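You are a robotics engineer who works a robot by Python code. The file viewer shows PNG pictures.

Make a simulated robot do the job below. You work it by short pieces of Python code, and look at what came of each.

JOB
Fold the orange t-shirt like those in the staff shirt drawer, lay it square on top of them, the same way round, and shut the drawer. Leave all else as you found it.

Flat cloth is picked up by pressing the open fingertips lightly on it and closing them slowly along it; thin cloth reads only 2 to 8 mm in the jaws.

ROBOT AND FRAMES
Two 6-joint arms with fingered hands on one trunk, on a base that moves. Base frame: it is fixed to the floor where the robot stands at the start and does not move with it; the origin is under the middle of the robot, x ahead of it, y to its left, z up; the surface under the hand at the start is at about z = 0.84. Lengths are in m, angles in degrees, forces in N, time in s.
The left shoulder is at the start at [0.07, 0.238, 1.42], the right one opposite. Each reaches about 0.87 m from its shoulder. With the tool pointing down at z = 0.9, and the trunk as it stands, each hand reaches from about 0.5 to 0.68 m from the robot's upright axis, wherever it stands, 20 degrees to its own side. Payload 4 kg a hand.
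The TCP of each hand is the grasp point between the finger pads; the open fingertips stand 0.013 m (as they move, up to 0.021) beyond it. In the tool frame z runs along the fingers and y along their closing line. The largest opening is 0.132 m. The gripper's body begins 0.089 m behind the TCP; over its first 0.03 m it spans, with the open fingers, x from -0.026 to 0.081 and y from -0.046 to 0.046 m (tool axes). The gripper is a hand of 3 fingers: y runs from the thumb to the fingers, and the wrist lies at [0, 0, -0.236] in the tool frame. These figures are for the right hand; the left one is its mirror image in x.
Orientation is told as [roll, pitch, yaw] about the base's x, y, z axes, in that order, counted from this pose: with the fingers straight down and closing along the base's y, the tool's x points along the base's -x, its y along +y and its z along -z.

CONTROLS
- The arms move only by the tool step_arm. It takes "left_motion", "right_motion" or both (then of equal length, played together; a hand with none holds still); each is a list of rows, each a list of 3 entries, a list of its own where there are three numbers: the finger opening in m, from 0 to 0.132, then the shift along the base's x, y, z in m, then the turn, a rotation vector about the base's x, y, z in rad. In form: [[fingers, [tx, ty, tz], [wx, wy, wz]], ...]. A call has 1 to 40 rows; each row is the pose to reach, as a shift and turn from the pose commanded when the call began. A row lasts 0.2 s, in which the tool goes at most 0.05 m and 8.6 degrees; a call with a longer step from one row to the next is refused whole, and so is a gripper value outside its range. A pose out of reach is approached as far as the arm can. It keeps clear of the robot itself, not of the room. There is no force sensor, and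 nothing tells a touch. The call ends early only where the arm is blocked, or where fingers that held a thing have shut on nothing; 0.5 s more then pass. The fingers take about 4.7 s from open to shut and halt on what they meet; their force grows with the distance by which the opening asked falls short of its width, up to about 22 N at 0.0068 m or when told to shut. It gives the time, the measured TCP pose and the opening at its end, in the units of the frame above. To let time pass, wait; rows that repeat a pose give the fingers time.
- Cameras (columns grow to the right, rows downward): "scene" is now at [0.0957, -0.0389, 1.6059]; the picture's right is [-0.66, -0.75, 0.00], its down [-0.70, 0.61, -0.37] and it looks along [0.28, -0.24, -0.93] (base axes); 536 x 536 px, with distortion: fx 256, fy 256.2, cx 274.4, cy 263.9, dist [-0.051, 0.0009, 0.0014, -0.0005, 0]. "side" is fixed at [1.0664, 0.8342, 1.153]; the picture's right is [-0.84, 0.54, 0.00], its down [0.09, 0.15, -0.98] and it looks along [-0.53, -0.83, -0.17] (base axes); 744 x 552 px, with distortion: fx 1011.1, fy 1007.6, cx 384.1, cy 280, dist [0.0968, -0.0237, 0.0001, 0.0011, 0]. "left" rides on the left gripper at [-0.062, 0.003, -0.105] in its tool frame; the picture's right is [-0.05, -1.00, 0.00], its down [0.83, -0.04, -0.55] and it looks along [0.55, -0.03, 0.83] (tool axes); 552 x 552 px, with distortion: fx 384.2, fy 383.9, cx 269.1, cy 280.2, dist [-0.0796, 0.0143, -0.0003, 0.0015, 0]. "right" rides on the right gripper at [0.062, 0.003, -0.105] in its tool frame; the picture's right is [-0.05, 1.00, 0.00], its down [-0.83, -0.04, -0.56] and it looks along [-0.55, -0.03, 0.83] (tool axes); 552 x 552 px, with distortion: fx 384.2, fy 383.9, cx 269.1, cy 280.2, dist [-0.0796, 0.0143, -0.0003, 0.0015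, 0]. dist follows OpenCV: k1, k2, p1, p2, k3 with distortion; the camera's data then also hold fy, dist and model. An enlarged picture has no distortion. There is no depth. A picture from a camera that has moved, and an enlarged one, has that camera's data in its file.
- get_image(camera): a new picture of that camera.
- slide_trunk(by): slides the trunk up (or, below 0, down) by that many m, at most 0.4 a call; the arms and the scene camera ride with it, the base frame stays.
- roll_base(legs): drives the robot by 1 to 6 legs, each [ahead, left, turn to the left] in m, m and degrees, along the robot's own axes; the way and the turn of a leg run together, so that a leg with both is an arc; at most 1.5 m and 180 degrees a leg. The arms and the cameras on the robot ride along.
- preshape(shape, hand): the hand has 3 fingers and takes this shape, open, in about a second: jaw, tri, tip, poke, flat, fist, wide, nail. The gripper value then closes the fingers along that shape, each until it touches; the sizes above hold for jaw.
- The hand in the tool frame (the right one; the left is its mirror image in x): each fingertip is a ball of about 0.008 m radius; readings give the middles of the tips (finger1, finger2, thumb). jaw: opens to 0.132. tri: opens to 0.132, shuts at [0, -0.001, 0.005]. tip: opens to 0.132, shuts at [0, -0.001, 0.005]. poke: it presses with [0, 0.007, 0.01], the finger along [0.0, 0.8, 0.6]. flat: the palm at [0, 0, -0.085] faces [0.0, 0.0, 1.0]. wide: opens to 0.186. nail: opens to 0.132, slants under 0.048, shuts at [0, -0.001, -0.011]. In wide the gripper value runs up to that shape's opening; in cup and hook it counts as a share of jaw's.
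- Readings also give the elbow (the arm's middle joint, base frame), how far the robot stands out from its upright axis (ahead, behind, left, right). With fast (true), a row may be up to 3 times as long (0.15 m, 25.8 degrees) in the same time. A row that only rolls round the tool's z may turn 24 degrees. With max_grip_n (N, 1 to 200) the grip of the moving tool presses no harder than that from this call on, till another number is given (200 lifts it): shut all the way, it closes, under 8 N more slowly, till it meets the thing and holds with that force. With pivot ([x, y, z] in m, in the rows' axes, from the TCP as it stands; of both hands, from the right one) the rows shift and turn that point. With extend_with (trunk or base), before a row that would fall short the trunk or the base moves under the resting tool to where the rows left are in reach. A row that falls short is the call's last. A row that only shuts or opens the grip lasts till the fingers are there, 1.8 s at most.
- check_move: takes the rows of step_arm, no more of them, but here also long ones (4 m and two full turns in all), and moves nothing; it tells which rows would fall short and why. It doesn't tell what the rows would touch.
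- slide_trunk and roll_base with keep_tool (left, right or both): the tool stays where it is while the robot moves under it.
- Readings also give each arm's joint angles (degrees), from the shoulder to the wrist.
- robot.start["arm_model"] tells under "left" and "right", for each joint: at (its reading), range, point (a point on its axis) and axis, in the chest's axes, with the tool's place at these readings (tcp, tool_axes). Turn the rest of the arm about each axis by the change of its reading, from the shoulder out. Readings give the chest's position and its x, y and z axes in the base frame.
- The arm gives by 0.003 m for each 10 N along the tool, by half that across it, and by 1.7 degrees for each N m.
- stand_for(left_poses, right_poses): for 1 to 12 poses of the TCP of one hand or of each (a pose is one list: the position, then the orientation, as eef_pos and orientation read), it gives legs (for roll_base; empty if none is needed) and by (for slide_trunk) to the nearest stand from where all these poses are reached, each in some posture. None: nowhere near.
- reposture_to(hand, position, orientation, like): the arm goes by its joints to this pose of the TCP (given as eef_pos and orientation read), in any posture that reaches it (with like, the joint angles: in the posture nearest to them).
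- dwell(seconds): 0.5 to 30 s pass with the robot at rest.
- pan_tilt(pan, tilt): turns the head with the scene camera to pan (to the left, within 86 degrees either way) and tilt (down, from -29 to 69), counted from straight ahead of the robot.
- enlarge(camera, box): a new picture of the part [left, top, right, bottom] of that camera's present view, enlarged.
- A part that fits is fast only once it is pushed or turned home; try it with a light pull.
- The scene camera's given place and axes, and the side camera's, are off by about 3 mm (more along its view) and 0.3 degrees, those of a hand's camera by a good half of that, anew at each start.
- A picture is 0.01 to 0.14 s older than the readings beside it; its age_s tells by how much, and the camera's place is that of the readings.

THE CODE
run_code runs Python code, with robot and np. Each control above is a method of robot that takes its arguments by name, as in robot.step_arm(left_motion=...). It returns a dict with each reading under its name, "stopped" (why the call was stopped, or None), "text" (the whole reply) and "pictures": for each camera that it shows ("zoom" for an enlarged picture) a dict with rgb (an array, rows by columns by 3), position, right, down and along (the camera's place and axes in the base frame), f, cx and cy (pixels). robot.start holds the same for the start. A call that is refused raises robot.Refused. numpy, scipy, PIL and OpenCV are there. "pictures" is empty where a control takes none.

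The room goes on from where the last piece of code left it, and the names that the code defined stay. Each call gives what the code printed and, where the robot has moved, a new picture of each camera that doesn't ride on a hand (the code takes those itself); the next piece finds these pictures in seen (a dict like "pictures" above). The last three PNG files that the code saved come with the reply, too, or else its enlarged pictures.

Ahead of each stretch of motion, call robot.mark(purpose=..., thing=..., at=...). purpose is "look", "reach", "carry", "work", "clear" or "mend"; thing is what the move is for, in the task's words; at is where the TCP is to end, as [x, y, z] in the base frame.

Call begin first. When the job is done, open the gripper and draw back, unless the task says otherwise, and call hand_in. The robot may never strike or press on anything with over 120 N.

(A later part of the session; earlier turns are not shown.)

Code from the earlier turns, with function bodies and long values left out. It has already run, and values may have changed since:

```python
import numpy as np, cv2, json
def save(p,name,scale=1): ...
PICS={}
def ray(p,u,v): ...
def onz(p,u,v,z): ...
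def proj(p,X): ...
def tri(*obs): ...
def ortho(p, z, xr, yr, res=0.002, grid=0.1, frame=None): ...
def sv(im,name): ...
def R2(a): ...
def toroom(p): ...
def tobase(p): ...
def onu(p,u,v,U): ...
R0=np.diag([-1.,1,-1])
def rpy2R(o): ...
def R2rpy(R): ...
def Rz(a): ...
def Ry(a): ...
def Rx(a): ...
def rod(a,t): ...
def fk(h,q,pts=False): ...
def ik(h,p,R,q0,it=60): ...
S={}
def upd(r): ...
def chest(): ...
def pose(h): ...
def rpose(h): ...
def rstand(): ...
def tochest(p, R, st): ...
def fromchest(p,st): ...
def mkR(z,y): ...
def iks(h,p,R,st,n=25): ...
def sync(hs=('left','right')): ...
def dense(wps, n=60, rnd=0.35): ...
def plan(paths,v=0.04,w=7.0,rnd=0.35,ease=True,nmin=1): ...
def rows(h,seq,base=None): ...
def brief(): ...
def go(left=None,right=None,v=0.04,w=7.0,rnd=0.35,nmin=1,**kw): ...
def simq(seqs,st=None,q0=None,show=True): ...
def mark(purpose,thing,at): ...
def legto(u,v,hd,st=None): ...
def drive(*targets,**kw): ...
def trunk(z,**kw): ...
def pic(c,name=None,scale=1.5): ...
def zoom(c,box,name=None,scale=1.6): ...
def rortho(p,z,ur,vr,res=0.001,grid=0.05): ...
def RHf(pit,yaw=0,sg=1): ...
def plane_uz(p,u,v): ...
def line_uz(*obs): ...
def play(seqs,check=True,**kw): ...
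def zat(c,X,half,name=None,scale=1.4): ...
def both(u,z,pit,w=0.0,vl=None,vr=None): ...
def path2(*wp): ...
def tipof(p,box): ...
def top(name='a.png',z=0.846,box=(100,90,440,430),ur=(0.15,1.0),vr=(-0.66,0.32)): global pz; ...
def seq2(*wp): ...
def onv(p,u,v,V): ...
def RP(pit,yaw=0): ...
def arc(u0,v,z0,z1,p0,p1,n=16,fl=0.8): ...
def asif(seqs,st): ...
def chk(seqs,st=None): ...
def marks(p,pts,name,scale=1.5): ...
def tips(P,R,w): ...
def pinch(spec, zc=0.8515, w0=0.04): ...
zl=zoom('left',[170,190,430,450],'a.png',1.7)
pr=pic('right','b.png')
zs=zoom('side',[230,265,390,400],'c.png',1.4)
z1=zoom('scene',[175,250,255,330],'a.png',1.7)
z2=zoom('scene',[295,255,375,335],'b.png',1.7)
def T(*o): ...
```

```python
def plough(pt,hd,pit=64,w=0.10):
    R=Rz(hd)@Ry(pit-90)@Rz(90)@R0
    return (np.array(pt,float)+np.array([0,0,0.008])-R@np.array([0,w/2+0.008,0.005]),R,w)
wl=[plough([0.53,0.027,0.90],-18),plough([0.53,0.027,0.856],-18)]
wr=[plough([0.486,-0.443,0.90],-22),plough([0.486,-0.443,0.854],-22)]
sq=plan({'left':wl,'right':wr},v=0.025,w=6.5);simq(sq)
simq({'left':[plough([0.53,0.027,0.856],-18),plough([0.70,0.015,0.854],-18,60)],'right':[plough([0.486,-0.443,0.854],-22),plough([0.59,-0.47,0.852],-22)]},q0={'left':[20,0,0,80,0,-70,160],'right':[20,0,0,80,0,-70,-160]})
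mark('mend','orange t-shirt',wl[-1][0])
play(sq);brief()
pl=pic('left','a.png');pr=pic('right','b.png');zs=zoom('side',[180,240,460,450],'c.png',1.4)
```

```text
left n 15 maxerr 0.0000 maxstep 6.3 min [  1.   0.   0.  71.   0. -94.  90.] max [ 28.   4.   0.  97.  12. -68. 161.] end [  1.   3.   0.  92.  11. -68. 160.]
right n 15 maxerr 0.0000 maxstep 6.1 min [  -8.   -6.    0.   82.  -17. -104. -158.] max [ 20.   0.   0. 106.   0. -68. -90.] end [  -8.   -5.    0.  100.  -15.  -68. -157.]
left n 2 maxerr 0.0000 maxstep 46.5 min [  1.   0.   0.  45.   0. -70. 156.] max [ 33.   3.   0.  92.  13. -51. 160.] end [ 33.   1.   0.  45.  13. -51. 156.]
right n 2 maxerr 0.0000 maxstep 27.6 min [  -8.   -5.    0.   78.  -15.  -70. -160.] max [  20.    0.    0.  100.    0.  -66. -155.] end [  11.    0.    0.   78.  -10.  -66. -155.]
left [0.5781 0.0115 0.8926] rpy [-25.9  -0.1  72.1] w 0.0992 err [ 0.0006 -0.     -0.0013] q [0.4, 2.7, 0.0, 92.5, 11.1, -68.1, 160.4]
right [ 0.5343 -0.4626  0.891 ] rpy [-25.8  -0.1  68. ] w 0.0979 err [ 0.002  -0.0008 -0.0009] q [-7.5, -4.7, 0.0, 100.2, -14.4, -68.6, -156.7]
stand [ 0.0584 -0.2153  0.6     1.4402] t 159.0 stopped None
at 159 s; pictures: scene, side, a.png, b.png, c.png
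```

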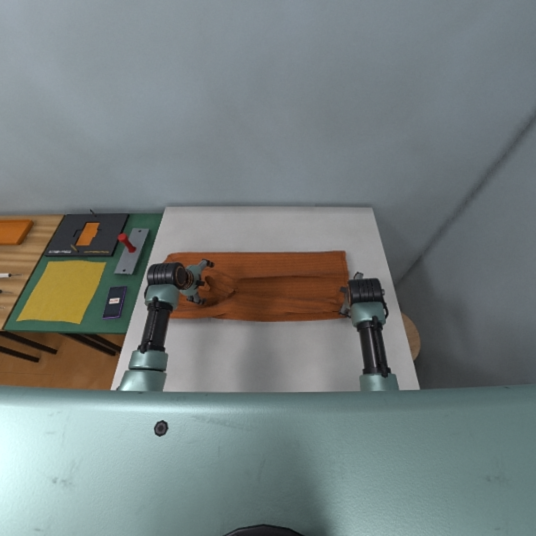

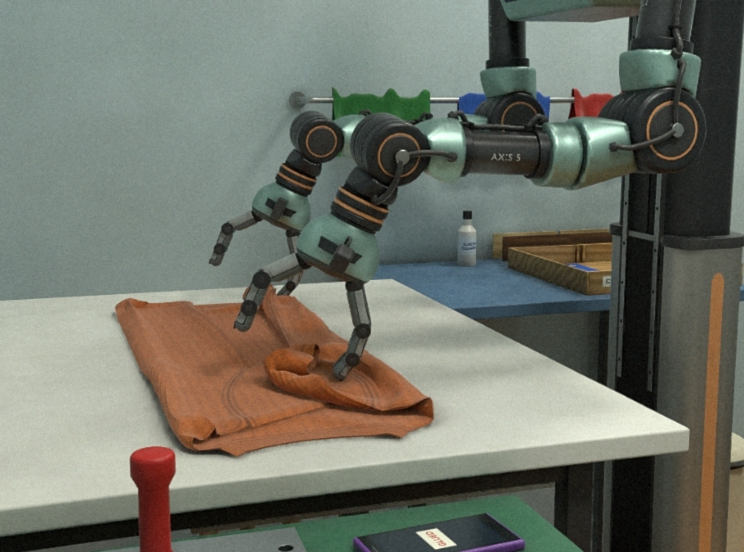

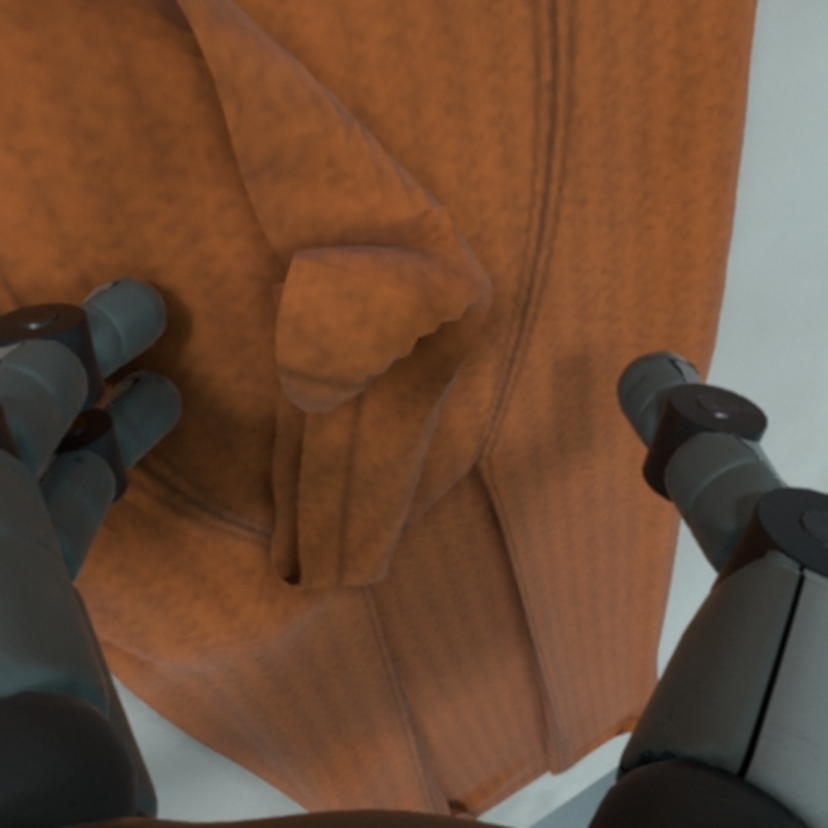

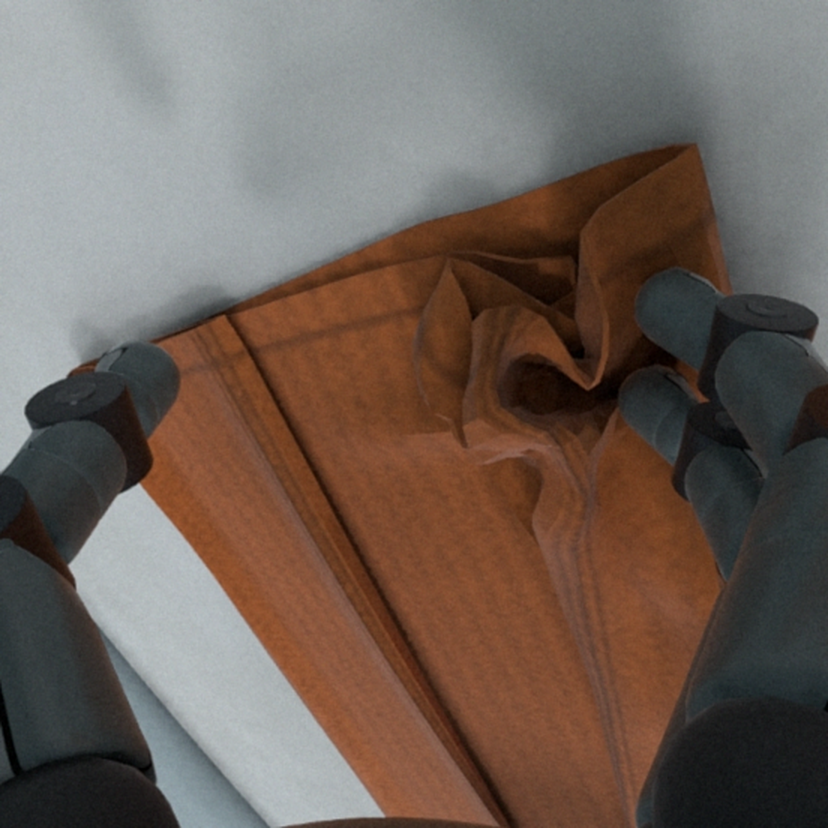

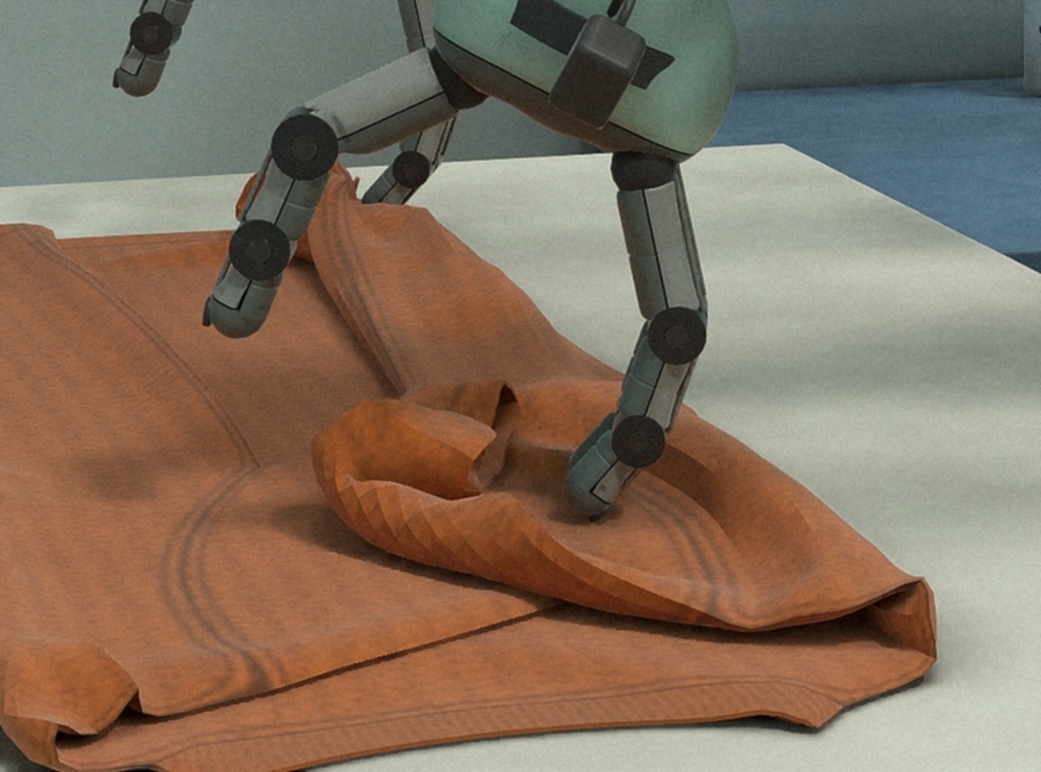

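```python
wl=[plough([0.615,0.018,0.856],-18,63)]
wr=[plough([0.535,-0.455,0.853],-22)]
sq=plan({'left':wl,'right':wr},v=0.011);simq(sq)
mark('mend','orange t-shirt',wl[-1][0])
play(sq);brief()
pl=pic('left','a.png');pr=pic('right','b.png');zs=zoom('side',[140,240,460,460],'c.png',1.4)
```

```text
left n 10 maxerr 0.0000 maxstep 2.4 min [  0.   1.   0.  73.  10. -68. 159.] max [ 16.   3.   0.  92.  11. -63. 160.] end [ 16.   1.   0.  73.  10. -63. 159.]
right n 10 maxerr 0.0000 maxstep 1.1 min [  -8.   -5.    0.   91.  -15.  -69. -157.] max [   1.   -2.    0.  100.  -12.  -68. -156.] end [   1.   -2.    0.   91.  -12.  -68. -156.]
left [0.6621 0.0027 0.8929] rpy [-26.9   0.2  72.1] w 0.0992 err [ 0.0001  0.     -0.0019] q [15.4, 1.1, 0.0, 73.8, 10.5, -63.8, 159.2]
right [ 0.5829 -0.4742  0.8898] rpy [-25.8  -0.1  68. ] w 0.0981 err [ 0.0016 -0.0005 -0.0011] q [1.1, -2.0, 0.0, 91.3, -12.2, -68.4, -155.8]
stand [ 0.0584 -0.2153  0.6     1.4402] t 161.5 stopped None
at 162 s; pictures: scene, side, a.png, b.png, c.png
```

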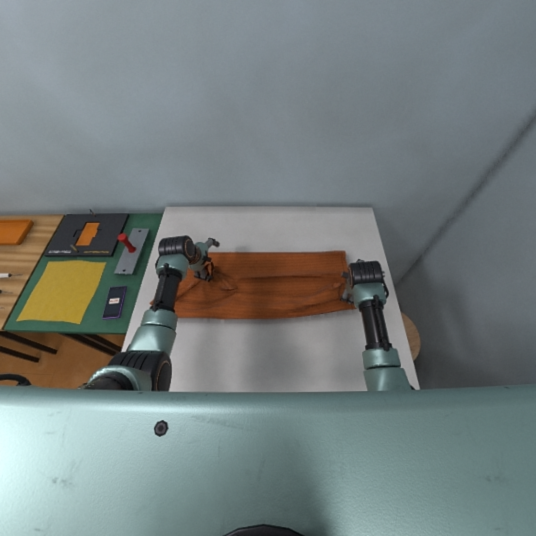

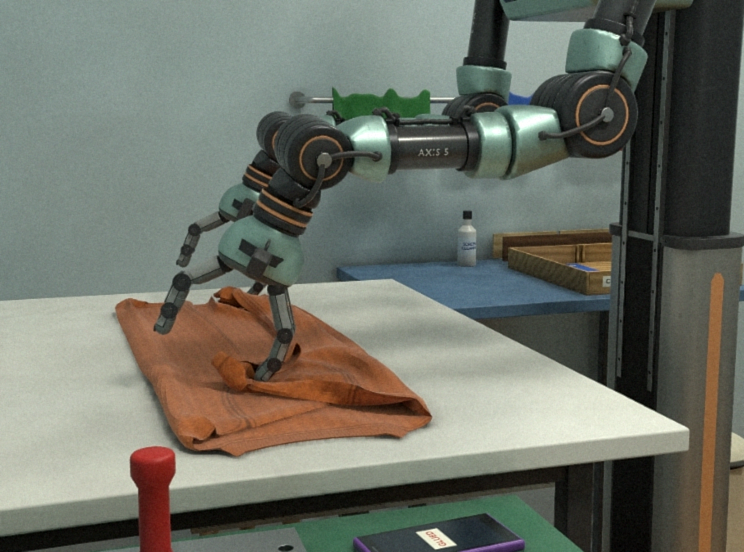

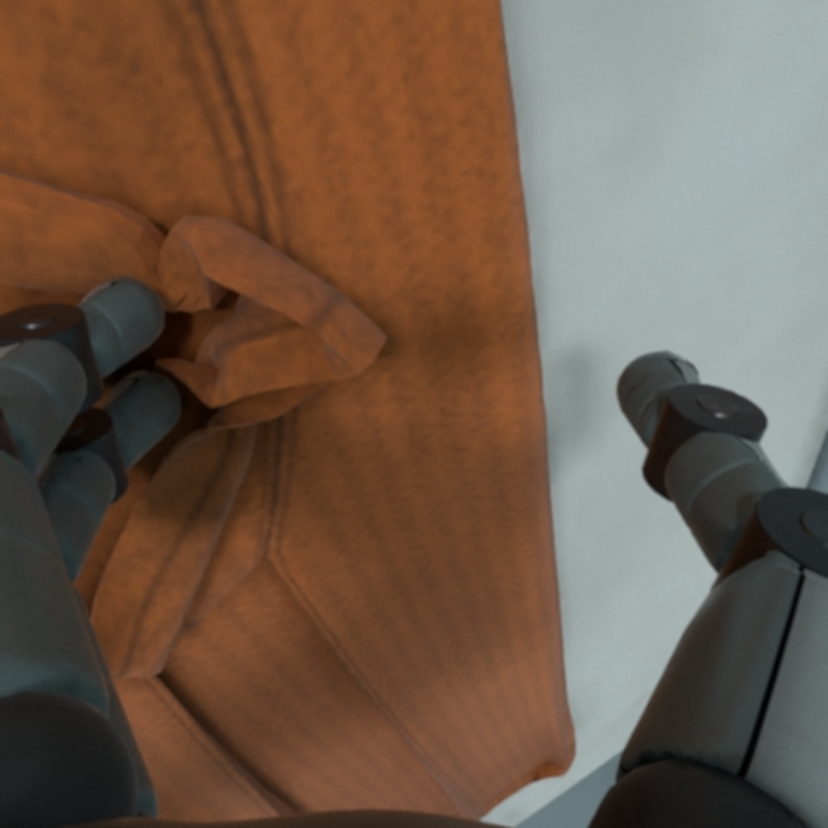

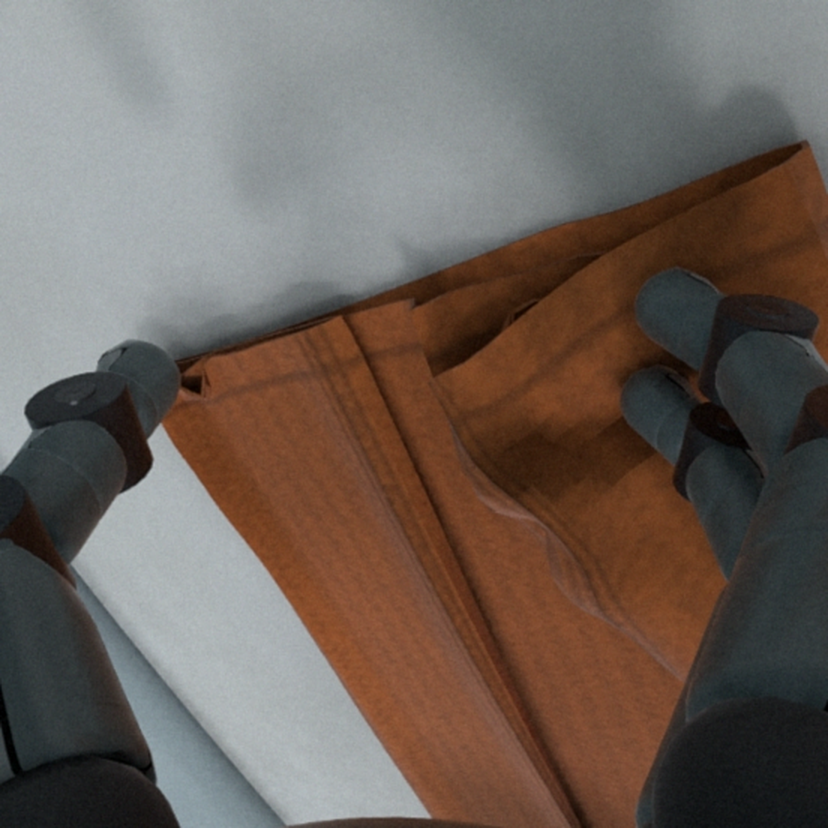

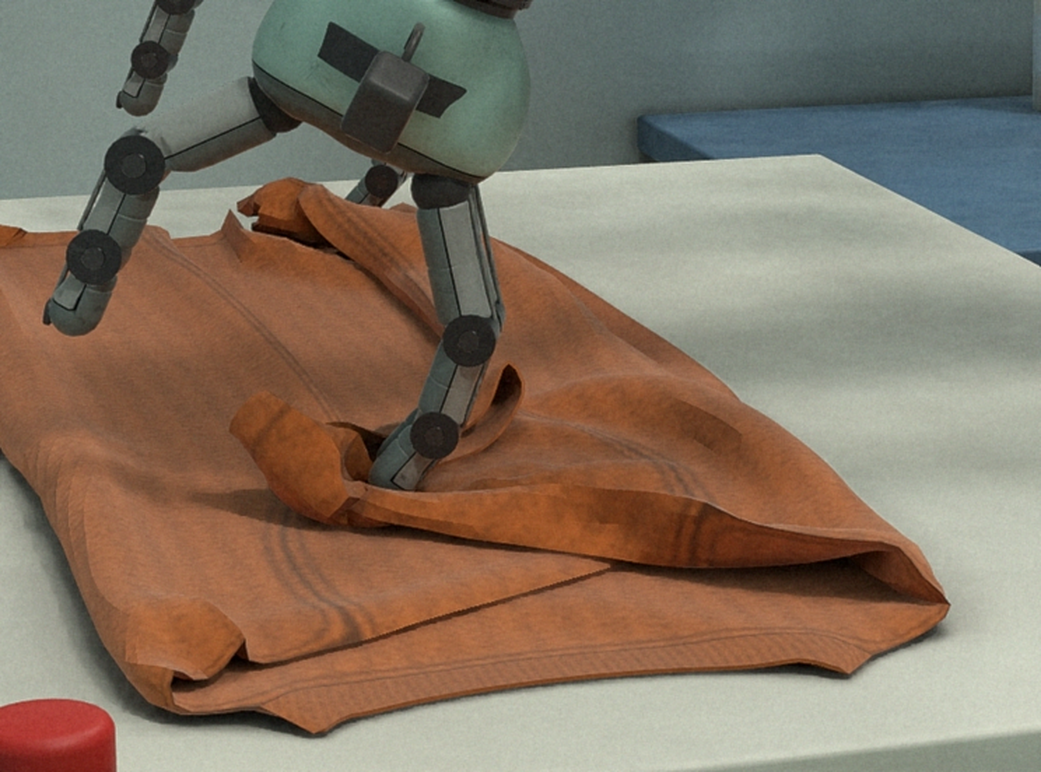

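```python
top()
z1=zoom('scene',[175,245,255,325],'b.png',1.7)
zs=zoom('side',[190,265,350,400],'c.png',1.4)
```

```text
at 162 s; pictures: a.png, b.png, c.png
```

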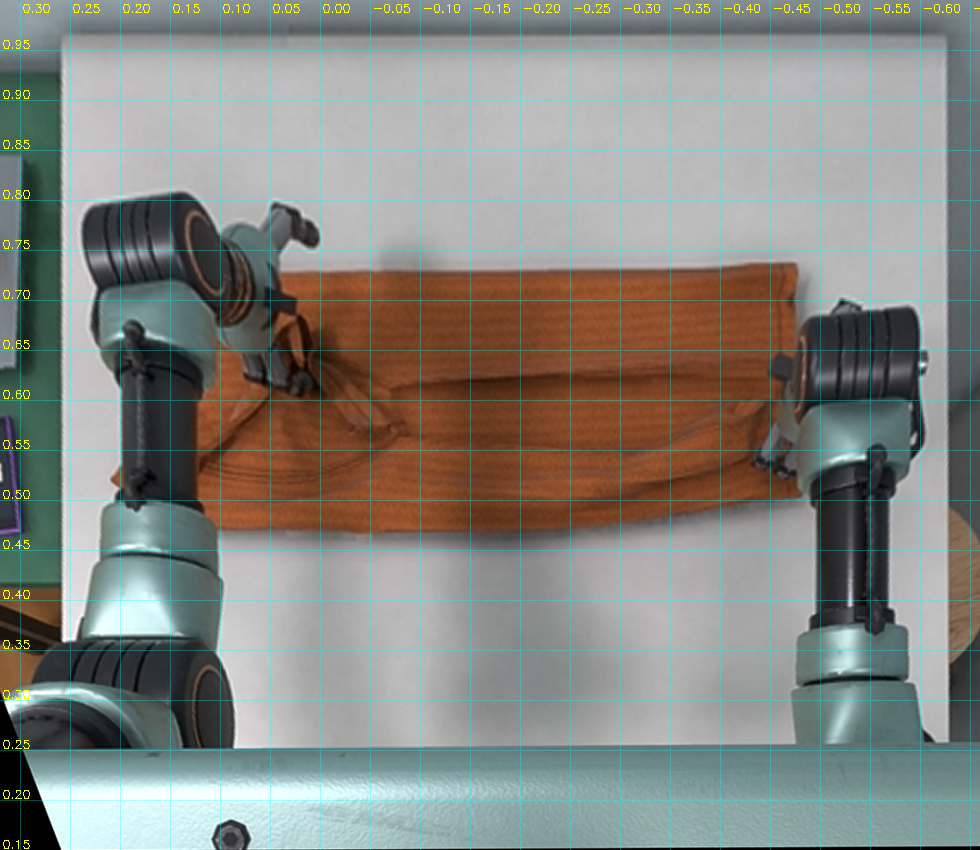

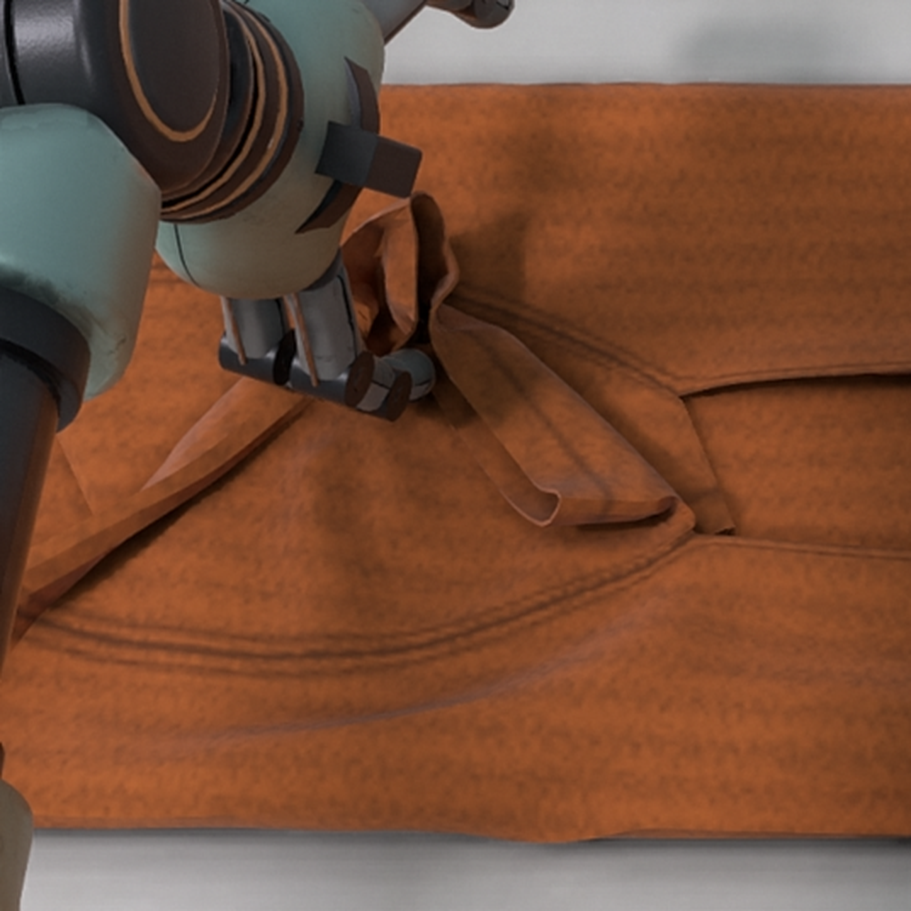

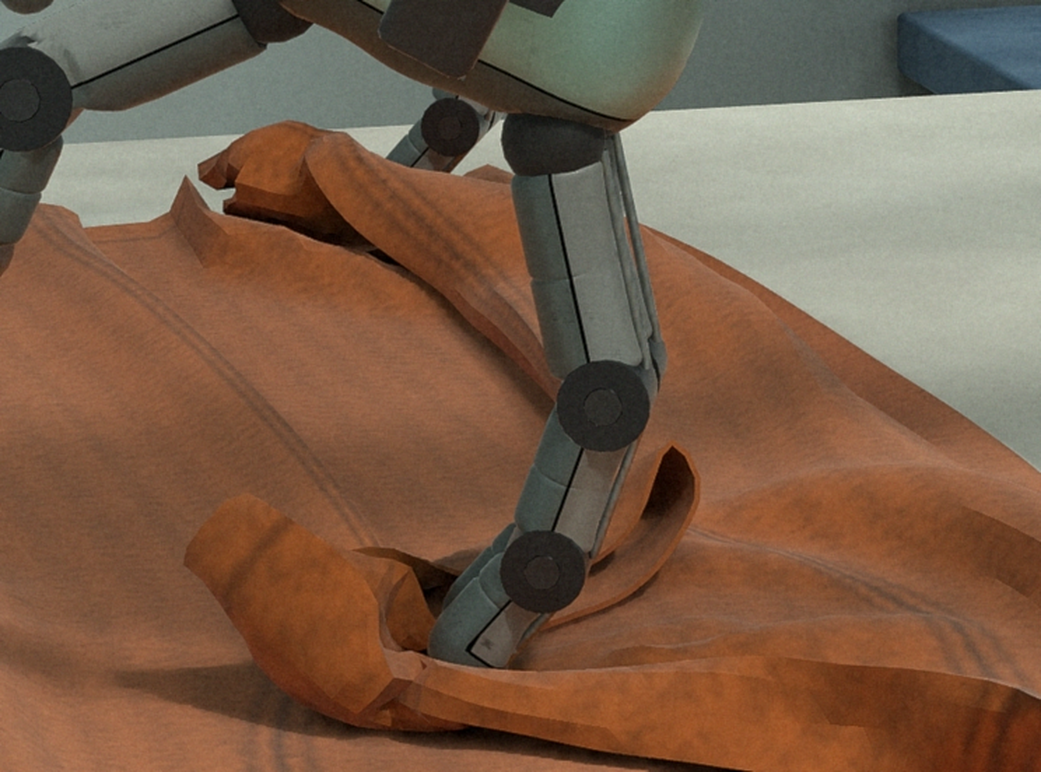

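```python
wl=[plough([0.556,-0.003,0.856],-35,63),plough([0.638,-0.072,0.854],-39,63)]
wr=[plough([0.525,-0.456,0.8505],-22),plough([0.492,-0.456,0.8505],-22)]
sq=plan({'left':wl,'right':wr},v=0.013,rnd=0.1);simq(sq)
mark('mend','orange t-shirt',wl[-1][0])
play(sq);brief()
top();pl=pic('left','b.png');zs=zoom('side',[140,240,460,460],'c.png',1.4);pr=pic('right')
```

```text
left n 16 maxerr 0.0000 maxstep 3.2 min [  7.  -7.   0.  61.  10. -70. 139.] max [ 23.   1.   0.  84.  16. -64. 159.] end [ 23.  -7.   0.  61.  10. -64. 139.]
right n 16 maxerr 0.0000 maxstep 0.7 min [  -6.   -2.    0.   91.  -13.  -68. -156.] max [   1.   -2.    0.   98.  -12.  -68. -156.] end [  -6.   -2.    0.   98.  -13.  -68. -156.]
left [ 0.6768 -0.1032  0.891 ] rpy [-26.9  -0.2  51.4] w 0.0992 err [ 0.0004 -0.0001 -0.0018] q [22.5, -7.5, 0.0, 62.6, 10.0, -63.7, 139.7]
right [ 0.5405 -0.4758  0.8876] rpy [-25.8  -0.2  68. ] w 0.0981 err [ 0.0022 -0.0011 -0.0008] q [-6.5, -2.1, 0.0, 98.8, -12.1, -68.3, -156.1]
stand [ 0.0584 -0.2153  0.6     1.4402] t 165.6 stopped None
at 166 s; pictures: scene, side, a.png, b.png, c.png
```

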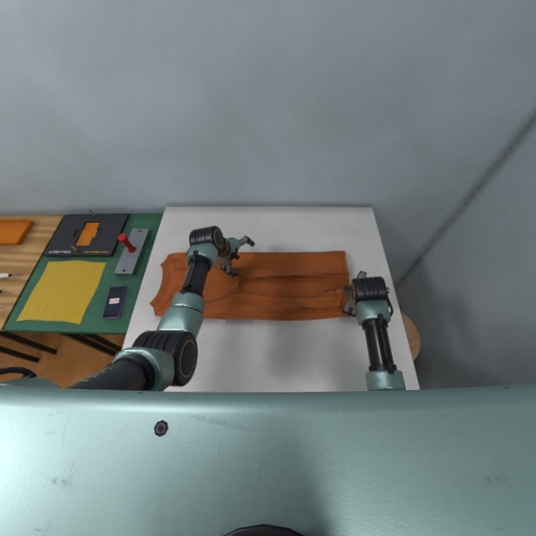

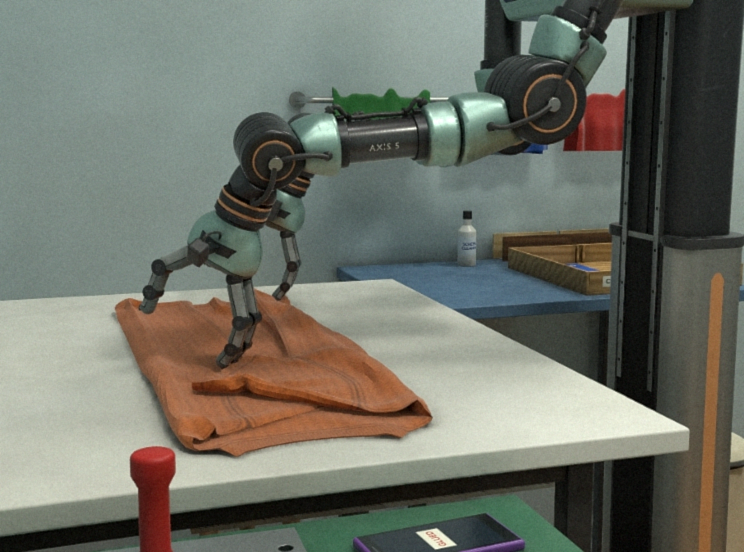

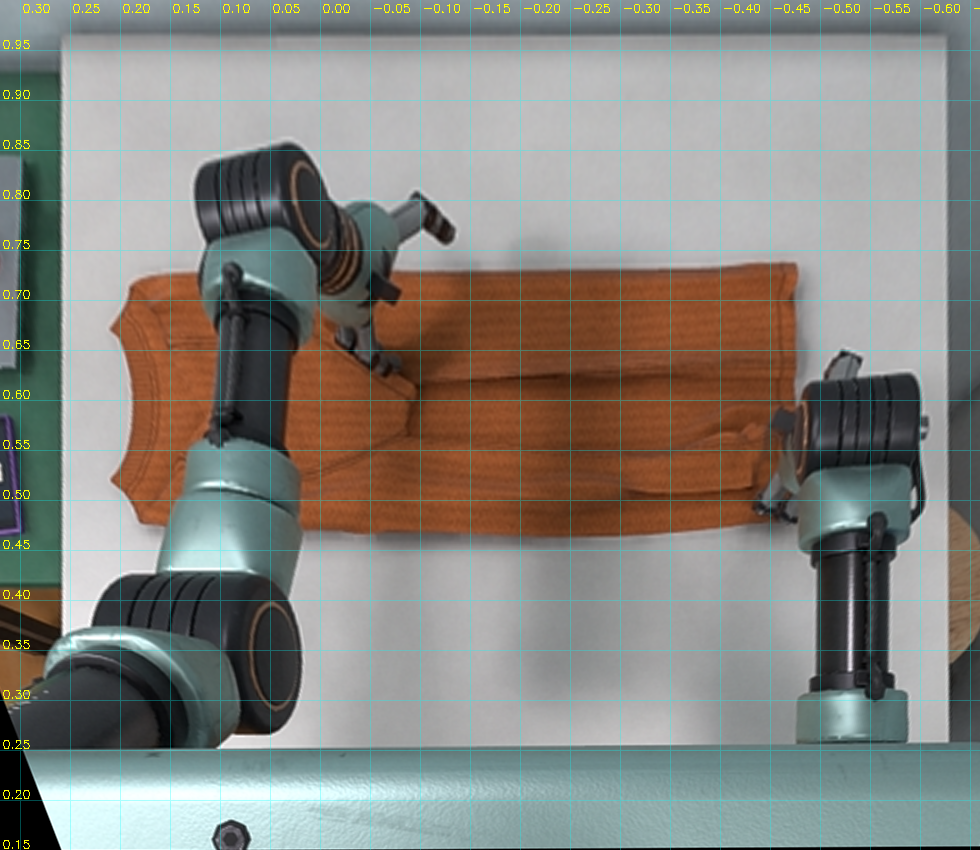

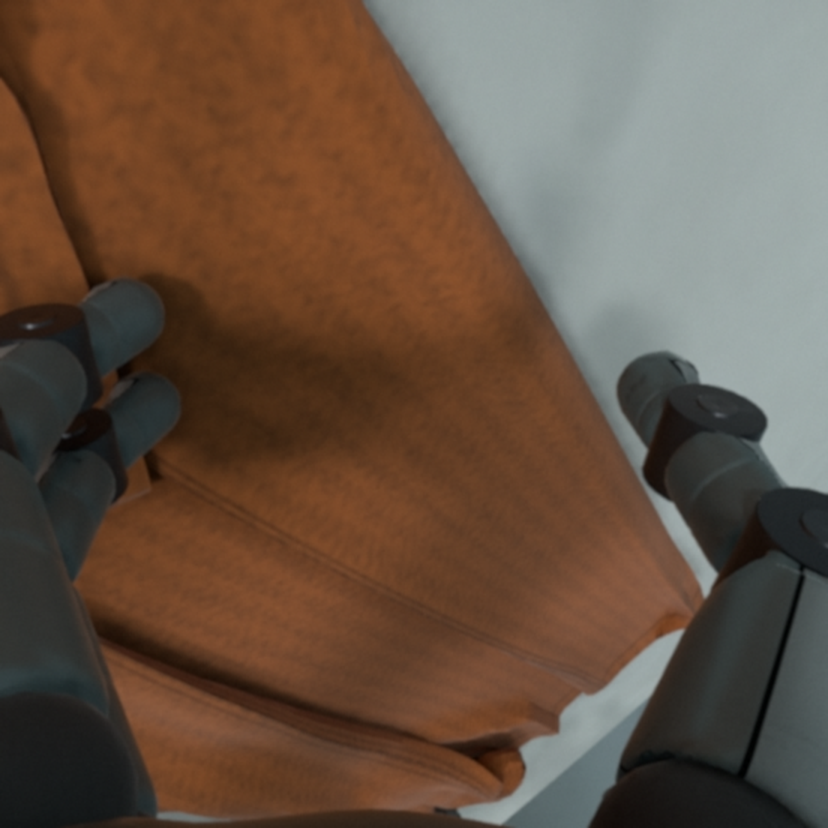

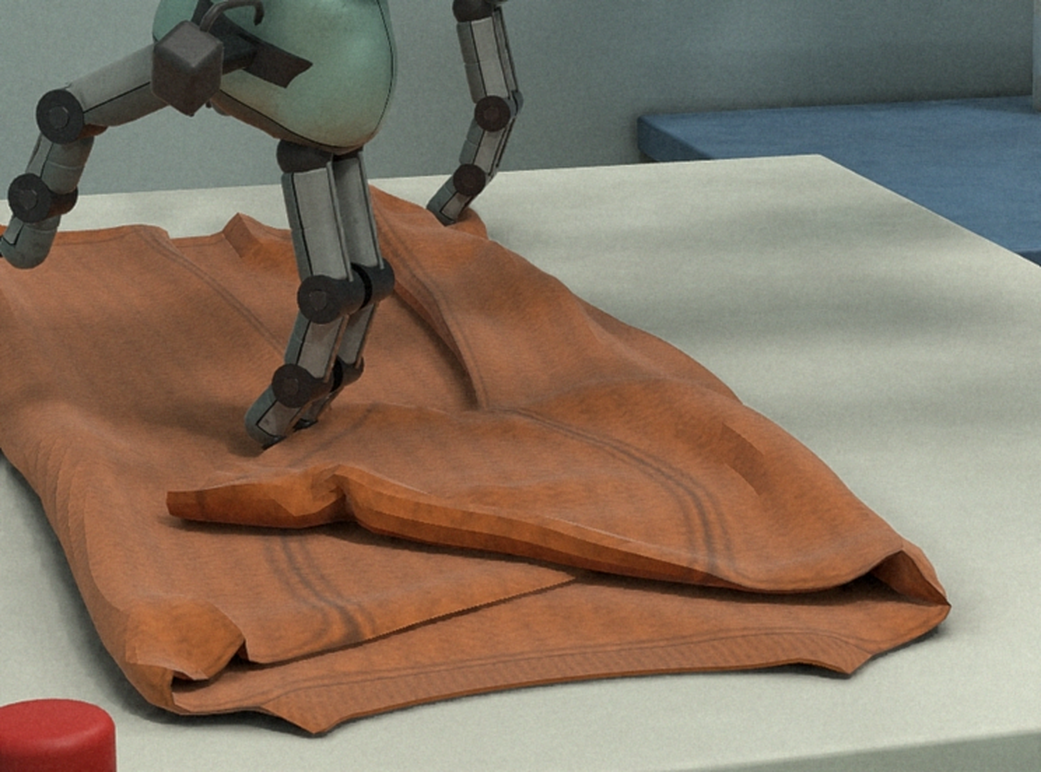

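```python
wl=[plough([0.64,-0.07,0.90],-39,66),plough([0.64,-0.02,0.94],-30,72)]
wr=[plough([0.492,-0.456,0.885],-22),plough([0.52,-0.456,0.915],-22,68)]
sq=plan({'left':wl,'right':wr},v=0.03);simq(sq)
mark('clear','orange t-shirt',wl[-1][0])
play(sq);brief()
pr=pic('right','b.png');zs=zoom('side',[190,255,350,375],'c.png',1.4);z2=zoom('scene',[285,245,375,335],'a.png',1.7)
```

```text
left n 6 maxerr 0.0000 maxstep 4.9 min [ 22.  -8.   0.  63.   4. -83. 140.] max [ 29.  -5.   0.  70.  10. -64. 151.] end [ 29.  -5.   0.  70.   4. -83. 151.]
right n 6 maxerr 0.0000 maxstep 3.7 min [  -7.   -2.    0.   99.  -12.  -84. -158.] max [   2.   -1.    0.  104.   -9.  -68. -156.] end [   2.   -1.    0.  102.   -9.  -84. -158.]
left [ 0.6872 -0.0471  0.9695] rpy [-17.9  -0.1  60. ] w 0.0992 err [ 0.0008 -0.0003 -0.0012] q [27.8, -4.9, 0.0, 71.8, 4.1, -83.8, 151.4]
right [ 0.5688 -0.4759  0.9473] rpy [-21.7   0.2  68. ] w 0.0981 err [ 0.0007 -0.0004 -0.0021] q [1.6, -1.3, 0.0, 102.4, -9.6, -83.7, -158.5]
stand [ 0.0584 -0.2153  0.6     1.4402] t 168.0 stopped None
at 168 s; pictures: scene, side, b.png, c.png, a.png
```

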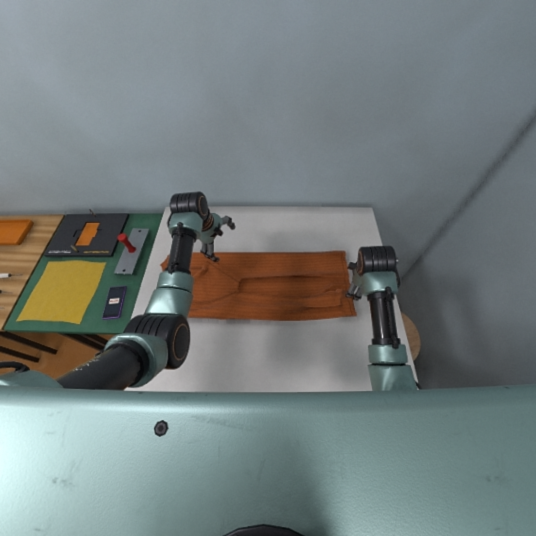

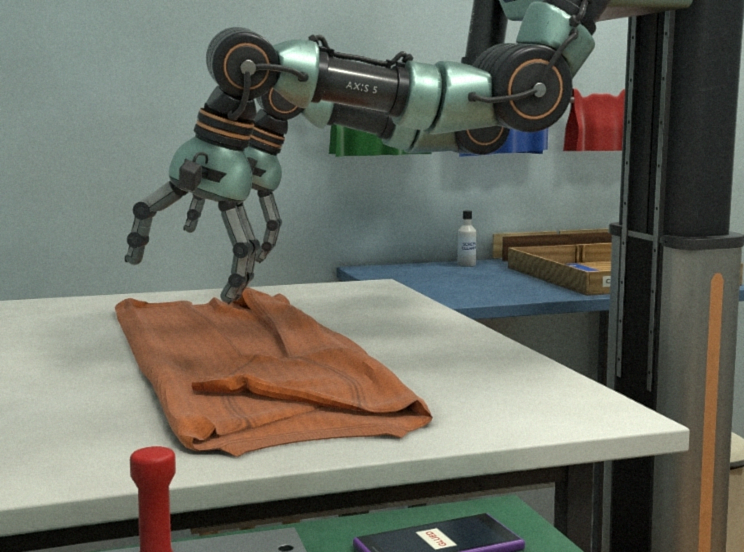

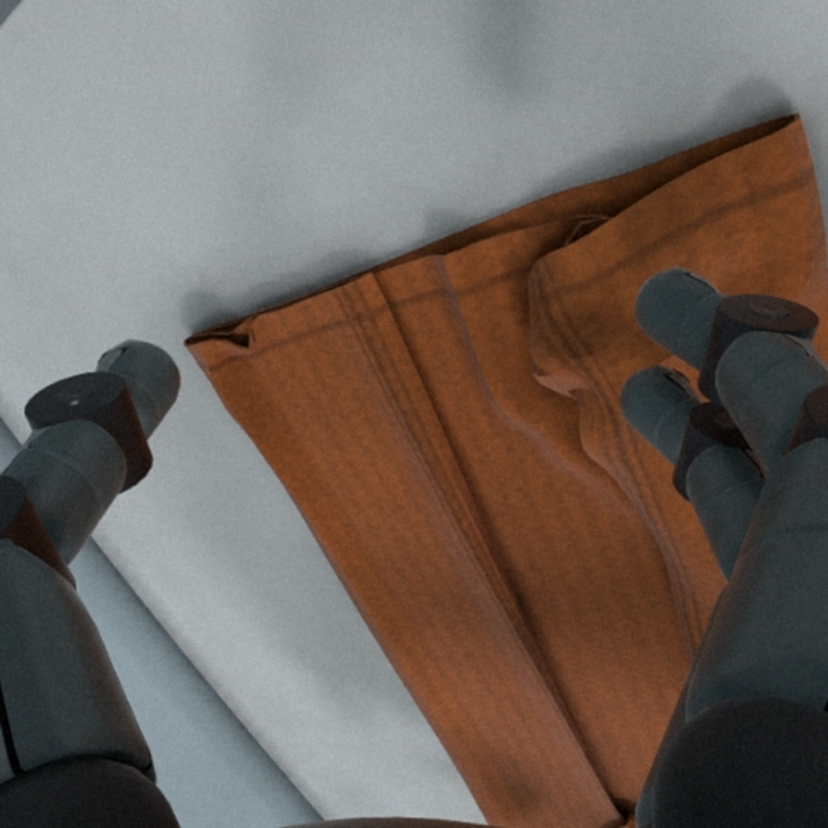

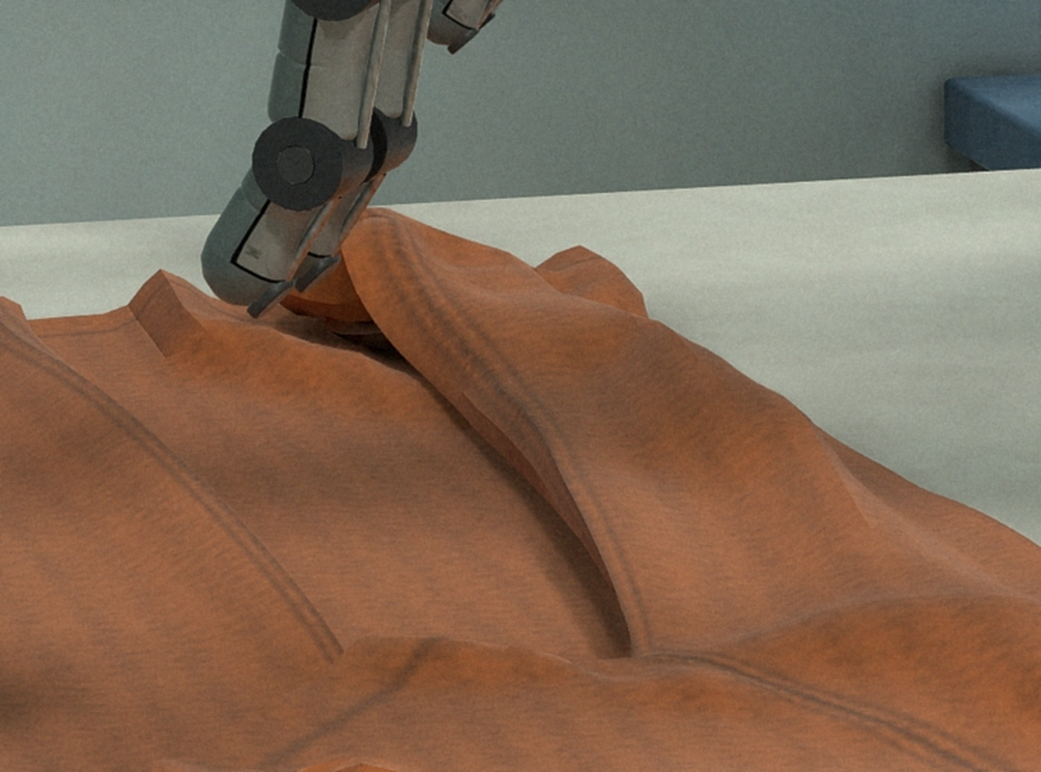

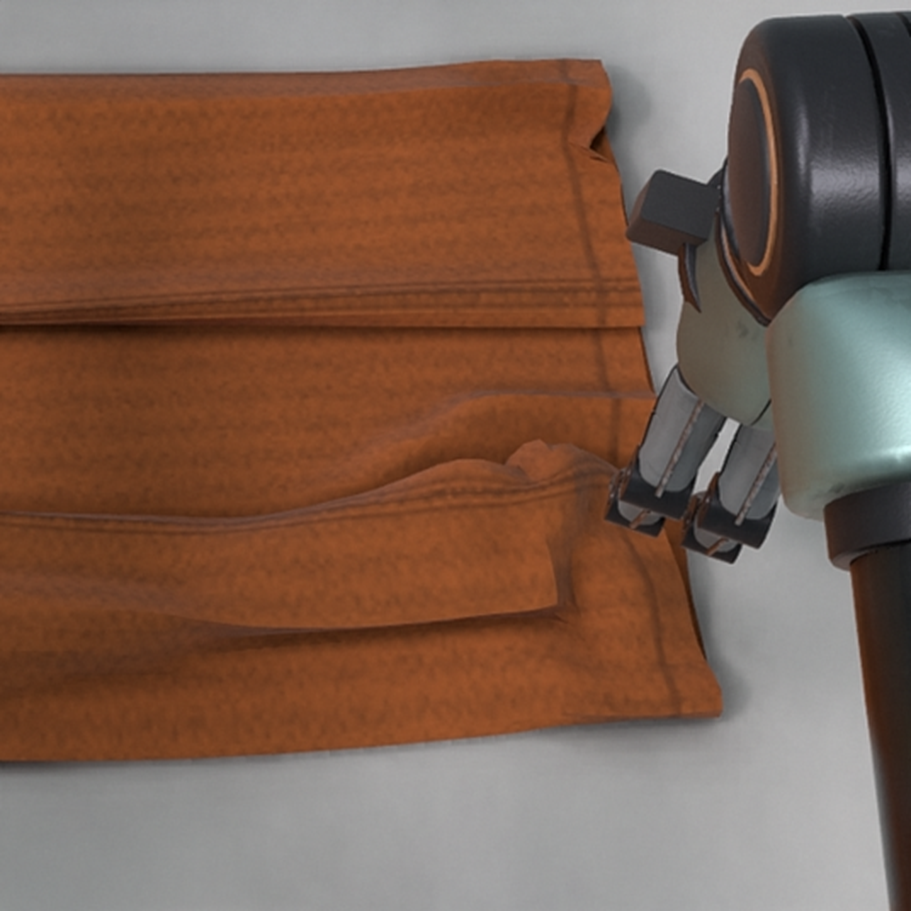

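```python
import re
def probe(h,q1,q4,q5=0,q6=None,q7=None):
    cur=rstand();Rc=Rz(cur[2]);q0=np.array(S[h+'_joint angles'],float)
    q6=-(q1+q4)+15 if q6 is None else q6
    qa=np.array([q1,0,0,q4,q5,max(q6,-112),q0[6] if q7 is None else q7],float);Q=[q0+(qa-q0)*t for t in np.linspace(0,1,9)[1:]]
    for a in range(1,24): q=qa.copy();q[1]=-a;Q.append(q)
    s=[]
    for q in Q:
        p,R=fk(h,q);s.append((fromchest(p,cur),Rc@R,0.05))
    t=robot.check_move(**{h+'_motion':rows(h,s)})['text'].split('\n')[0]
    m=re.search(r'row (\d+)',t);lim=23 if 'every' in t else int(m.group(1))-9
    q=qa.copy();q[1]=-lim;W=fk(h,q,True)[2][4]
    return lim,W.round(3),t[t.find('('):t.find('(')+50]
for q1,q4 in [(-15,100),(0,90),(10,75),(20,60),(20,80),(30,50),(35,70),(45,45),(55,40)]:
    print(q1,q4,probe('left',q1,q4))
c3=PICS['c3']
for zb in (0.2,0.25,0.3): print(zb,[toroom(onz(c3,u,v,zb))[:2]-np.array([-0.3325,-0.1521]) for u,v in [(240,475),(335,495),(198,505),(364,530)]])
l0=PICS['l0']
for zb in (0.2,0.25,0.3): print(zb,[onz(l0,u/1.5,v/1.5,zb)[:2] for u,v in [(400,440),(400,520),(455,357),(455,562),(655,385)]])
```

```text
-15 100 (10, array([ 0.327,  0.187, -0.369]), "(row 19: the arm would meet the robot's body; shor")
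0 90 (10, array([ 0.413,  0.178, -0.344]), "(row 19: the arm would meet the robot's body; shor")
10 75 (10, array([ 0.463,  0.164, -0.36 ]), "(row 19: the arm would meet the robot's body; shor")
20 60 (10, array([ 0.508,  0.151, -0.367]), "(row 19: the arm would meet the robot's body; shor")
20 80 (10, array([ 0.519,  0.168, -0.259]), "(row 19: the arm would meet the robot's body; shor")
30 50 (13, array([ 0.552,  0.116, -0.333]), "(row 22: the arm would meet the robot's body; shor")
35 70 (14, array([ 0.581,  0.128, -0.18 ]), "(row 23: the arm would meet the robot's body; shor")
45 45 (17, array([ 0.613,  0.074, -0.216]), "(row 26: the arm would meet the robot's body; shor")
55 40 (19, array([ 0.638,  0.049, -0.142]), "(row 28: the arm would meet the robot's body; shor")
0.2 [array([-0.2238, -0.1341]), array([-0.2347,  0.1228]), array([-0.1373, -0.2203]), array([-0.1783,  0.1982])]
0.25 [array([-0.2186, -0.1274]), array([-0.2289,  0.1148]), array([-0.137 , -0.2088]), array([-0.1757,  0.186 ])]
0.3 [array([-0.2134, -0.1208]), array([-0.223 ,  0.1069]), array([-0.1367, -0.1972]), array([-0.1731,  0.1738])]
0.2 [array([0.0291, 0.2177]), array([-0.1582,  0.2089]), array([0.1931, 0.1395]), array([-0.2686,  0.0926]), array([ 0.1603, -0.1919])]
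0.25 [array([0.065 , 0.2191]), array([-0.1106,  0.2108]), array([0.2188, 0.1458]), array([-0.2141,  0.1018]), array([ 0.1881, -0.165 ])]
0.3 [array([0.101 , 0.2205]), array([-0.063 ,  0.2128]), array([0.2445, 0.1521]), array([-0.1596,  0.111 ]), array([ 0.2159, -0.1381])]
at 168 s; pictures: scene, side
```

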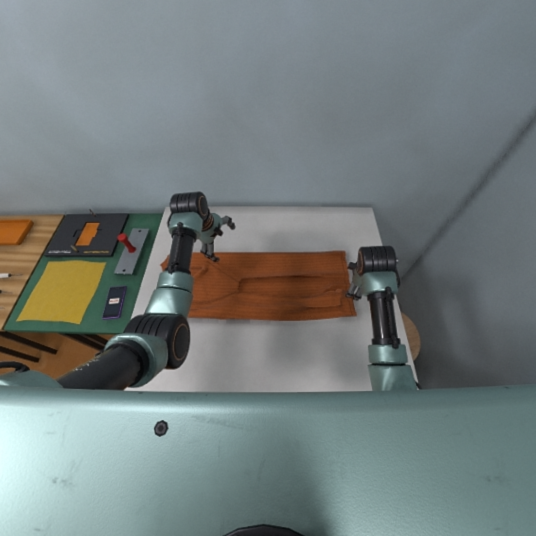

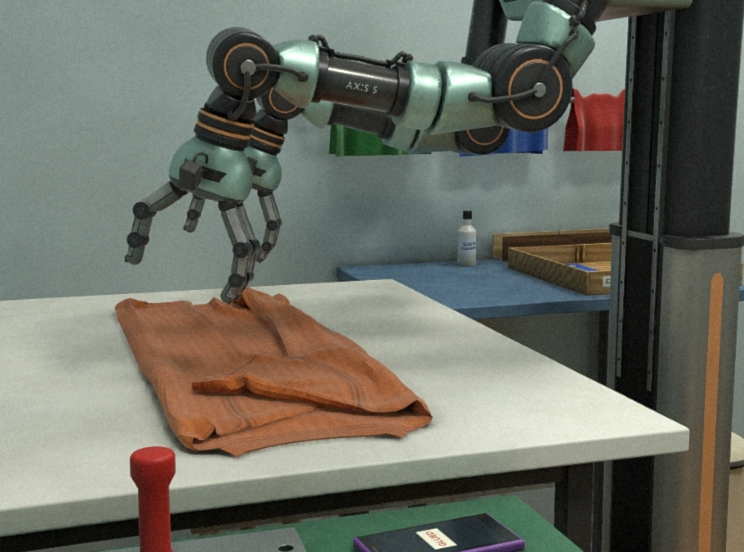

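```python
def RL(pit,sg=1,yaw=0):  # left hand pointing -v, pitched down; sg=1 fingers on top
    return RHf(pit,-90+yaw,sg)
def foldposes(t,VM=-0.025,r=0.30,h=0.23):
    pass
HD=-35
for sgR in (1,-1):
  for yR in (-20,-10):
    R0r=RHf(0,yR,sgR)
    st=np.array([-0.07,0.42,HD,1.39])
    print('right',sgR,yR,[q.round(0) for q in iks('right',[0.226,0.27,0.848],R0r,st,15)])
for sg in (1,-1): print('left',sg,[q.round(0) for q in iks('left',[0.445,0.277,0.848],RL(25,sg),st,15)])
def simfold(sgL,sgR,yR,st0,dv,qL,qR,pend=85):
    prof=[(0.30,0.0,0),(0.27,0.11,22),(0.20,0.22,50),(0.20-dv*0,0.22,50),(0.2,0.23,90),(0.2,0.22,125),(0.13,0.11,158),(0.10,0.03,180)]
    L=[];Rr=[]
    for (a,b,c),(a2,b2,c2) in zip(prof[:-1],prof[1:]):
        for t in np.linspace(0,1,5)[1:]:
            d,h,th=a+(a2-a)*t,b+(b2-b)*t,c+(c2-c)*t
            L.append((np.array([0.445,-0.023+d,0.848+h]),RL(25+(pend-25)*min(1,th/150),sgL),0));Rr.append((np.array([0.226,-0.03+d,0.848+h]),Rx(th)@RHf(0,yR,sgR),0))
    sq={'left':L,'right':Rr}
    Q=simq(sq,st0,{'left':qL,'right':qR});return sq,Q
for sgR in (1,-1):
    st=np.array([-0.07,0.34,HD,1.39])
    qL=iks('left',[0.445,0.277,0.848],RL(25,1),st,15);qR=iks('right',[0.226,0.27,0.848],RHf(0,-20,sgR),st,15)
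    for b in qR:
        print(sgR,qL[0].round(0),b.round(0));sq,Q=simfold(1,sgR,-20,st,0,qL[0],b)
```

```text
right 1 -20 []
right 1 -10 [array([-29., -22.,   0.,  63., -44.,  53.,   6.])]
right -1 -20 []
right -1 -10 [array([-29., -22.,   0.,  63., 136., -53.,   6.])]
left 1 [array([ -1.,  15.,   0.,  71., -92.,  55.,  83.]), array([ -1.,  15.,   0.,  71.,  88., -55., -97.])]
left -1 [array([ -1.,  15.,   0.,  71., -92.,  55., -97.]), array([ -1.,  15.,   0.,  71.,  88., -55.,  83.])]
at 168 s; pictures: none, as the robot has not moved
```

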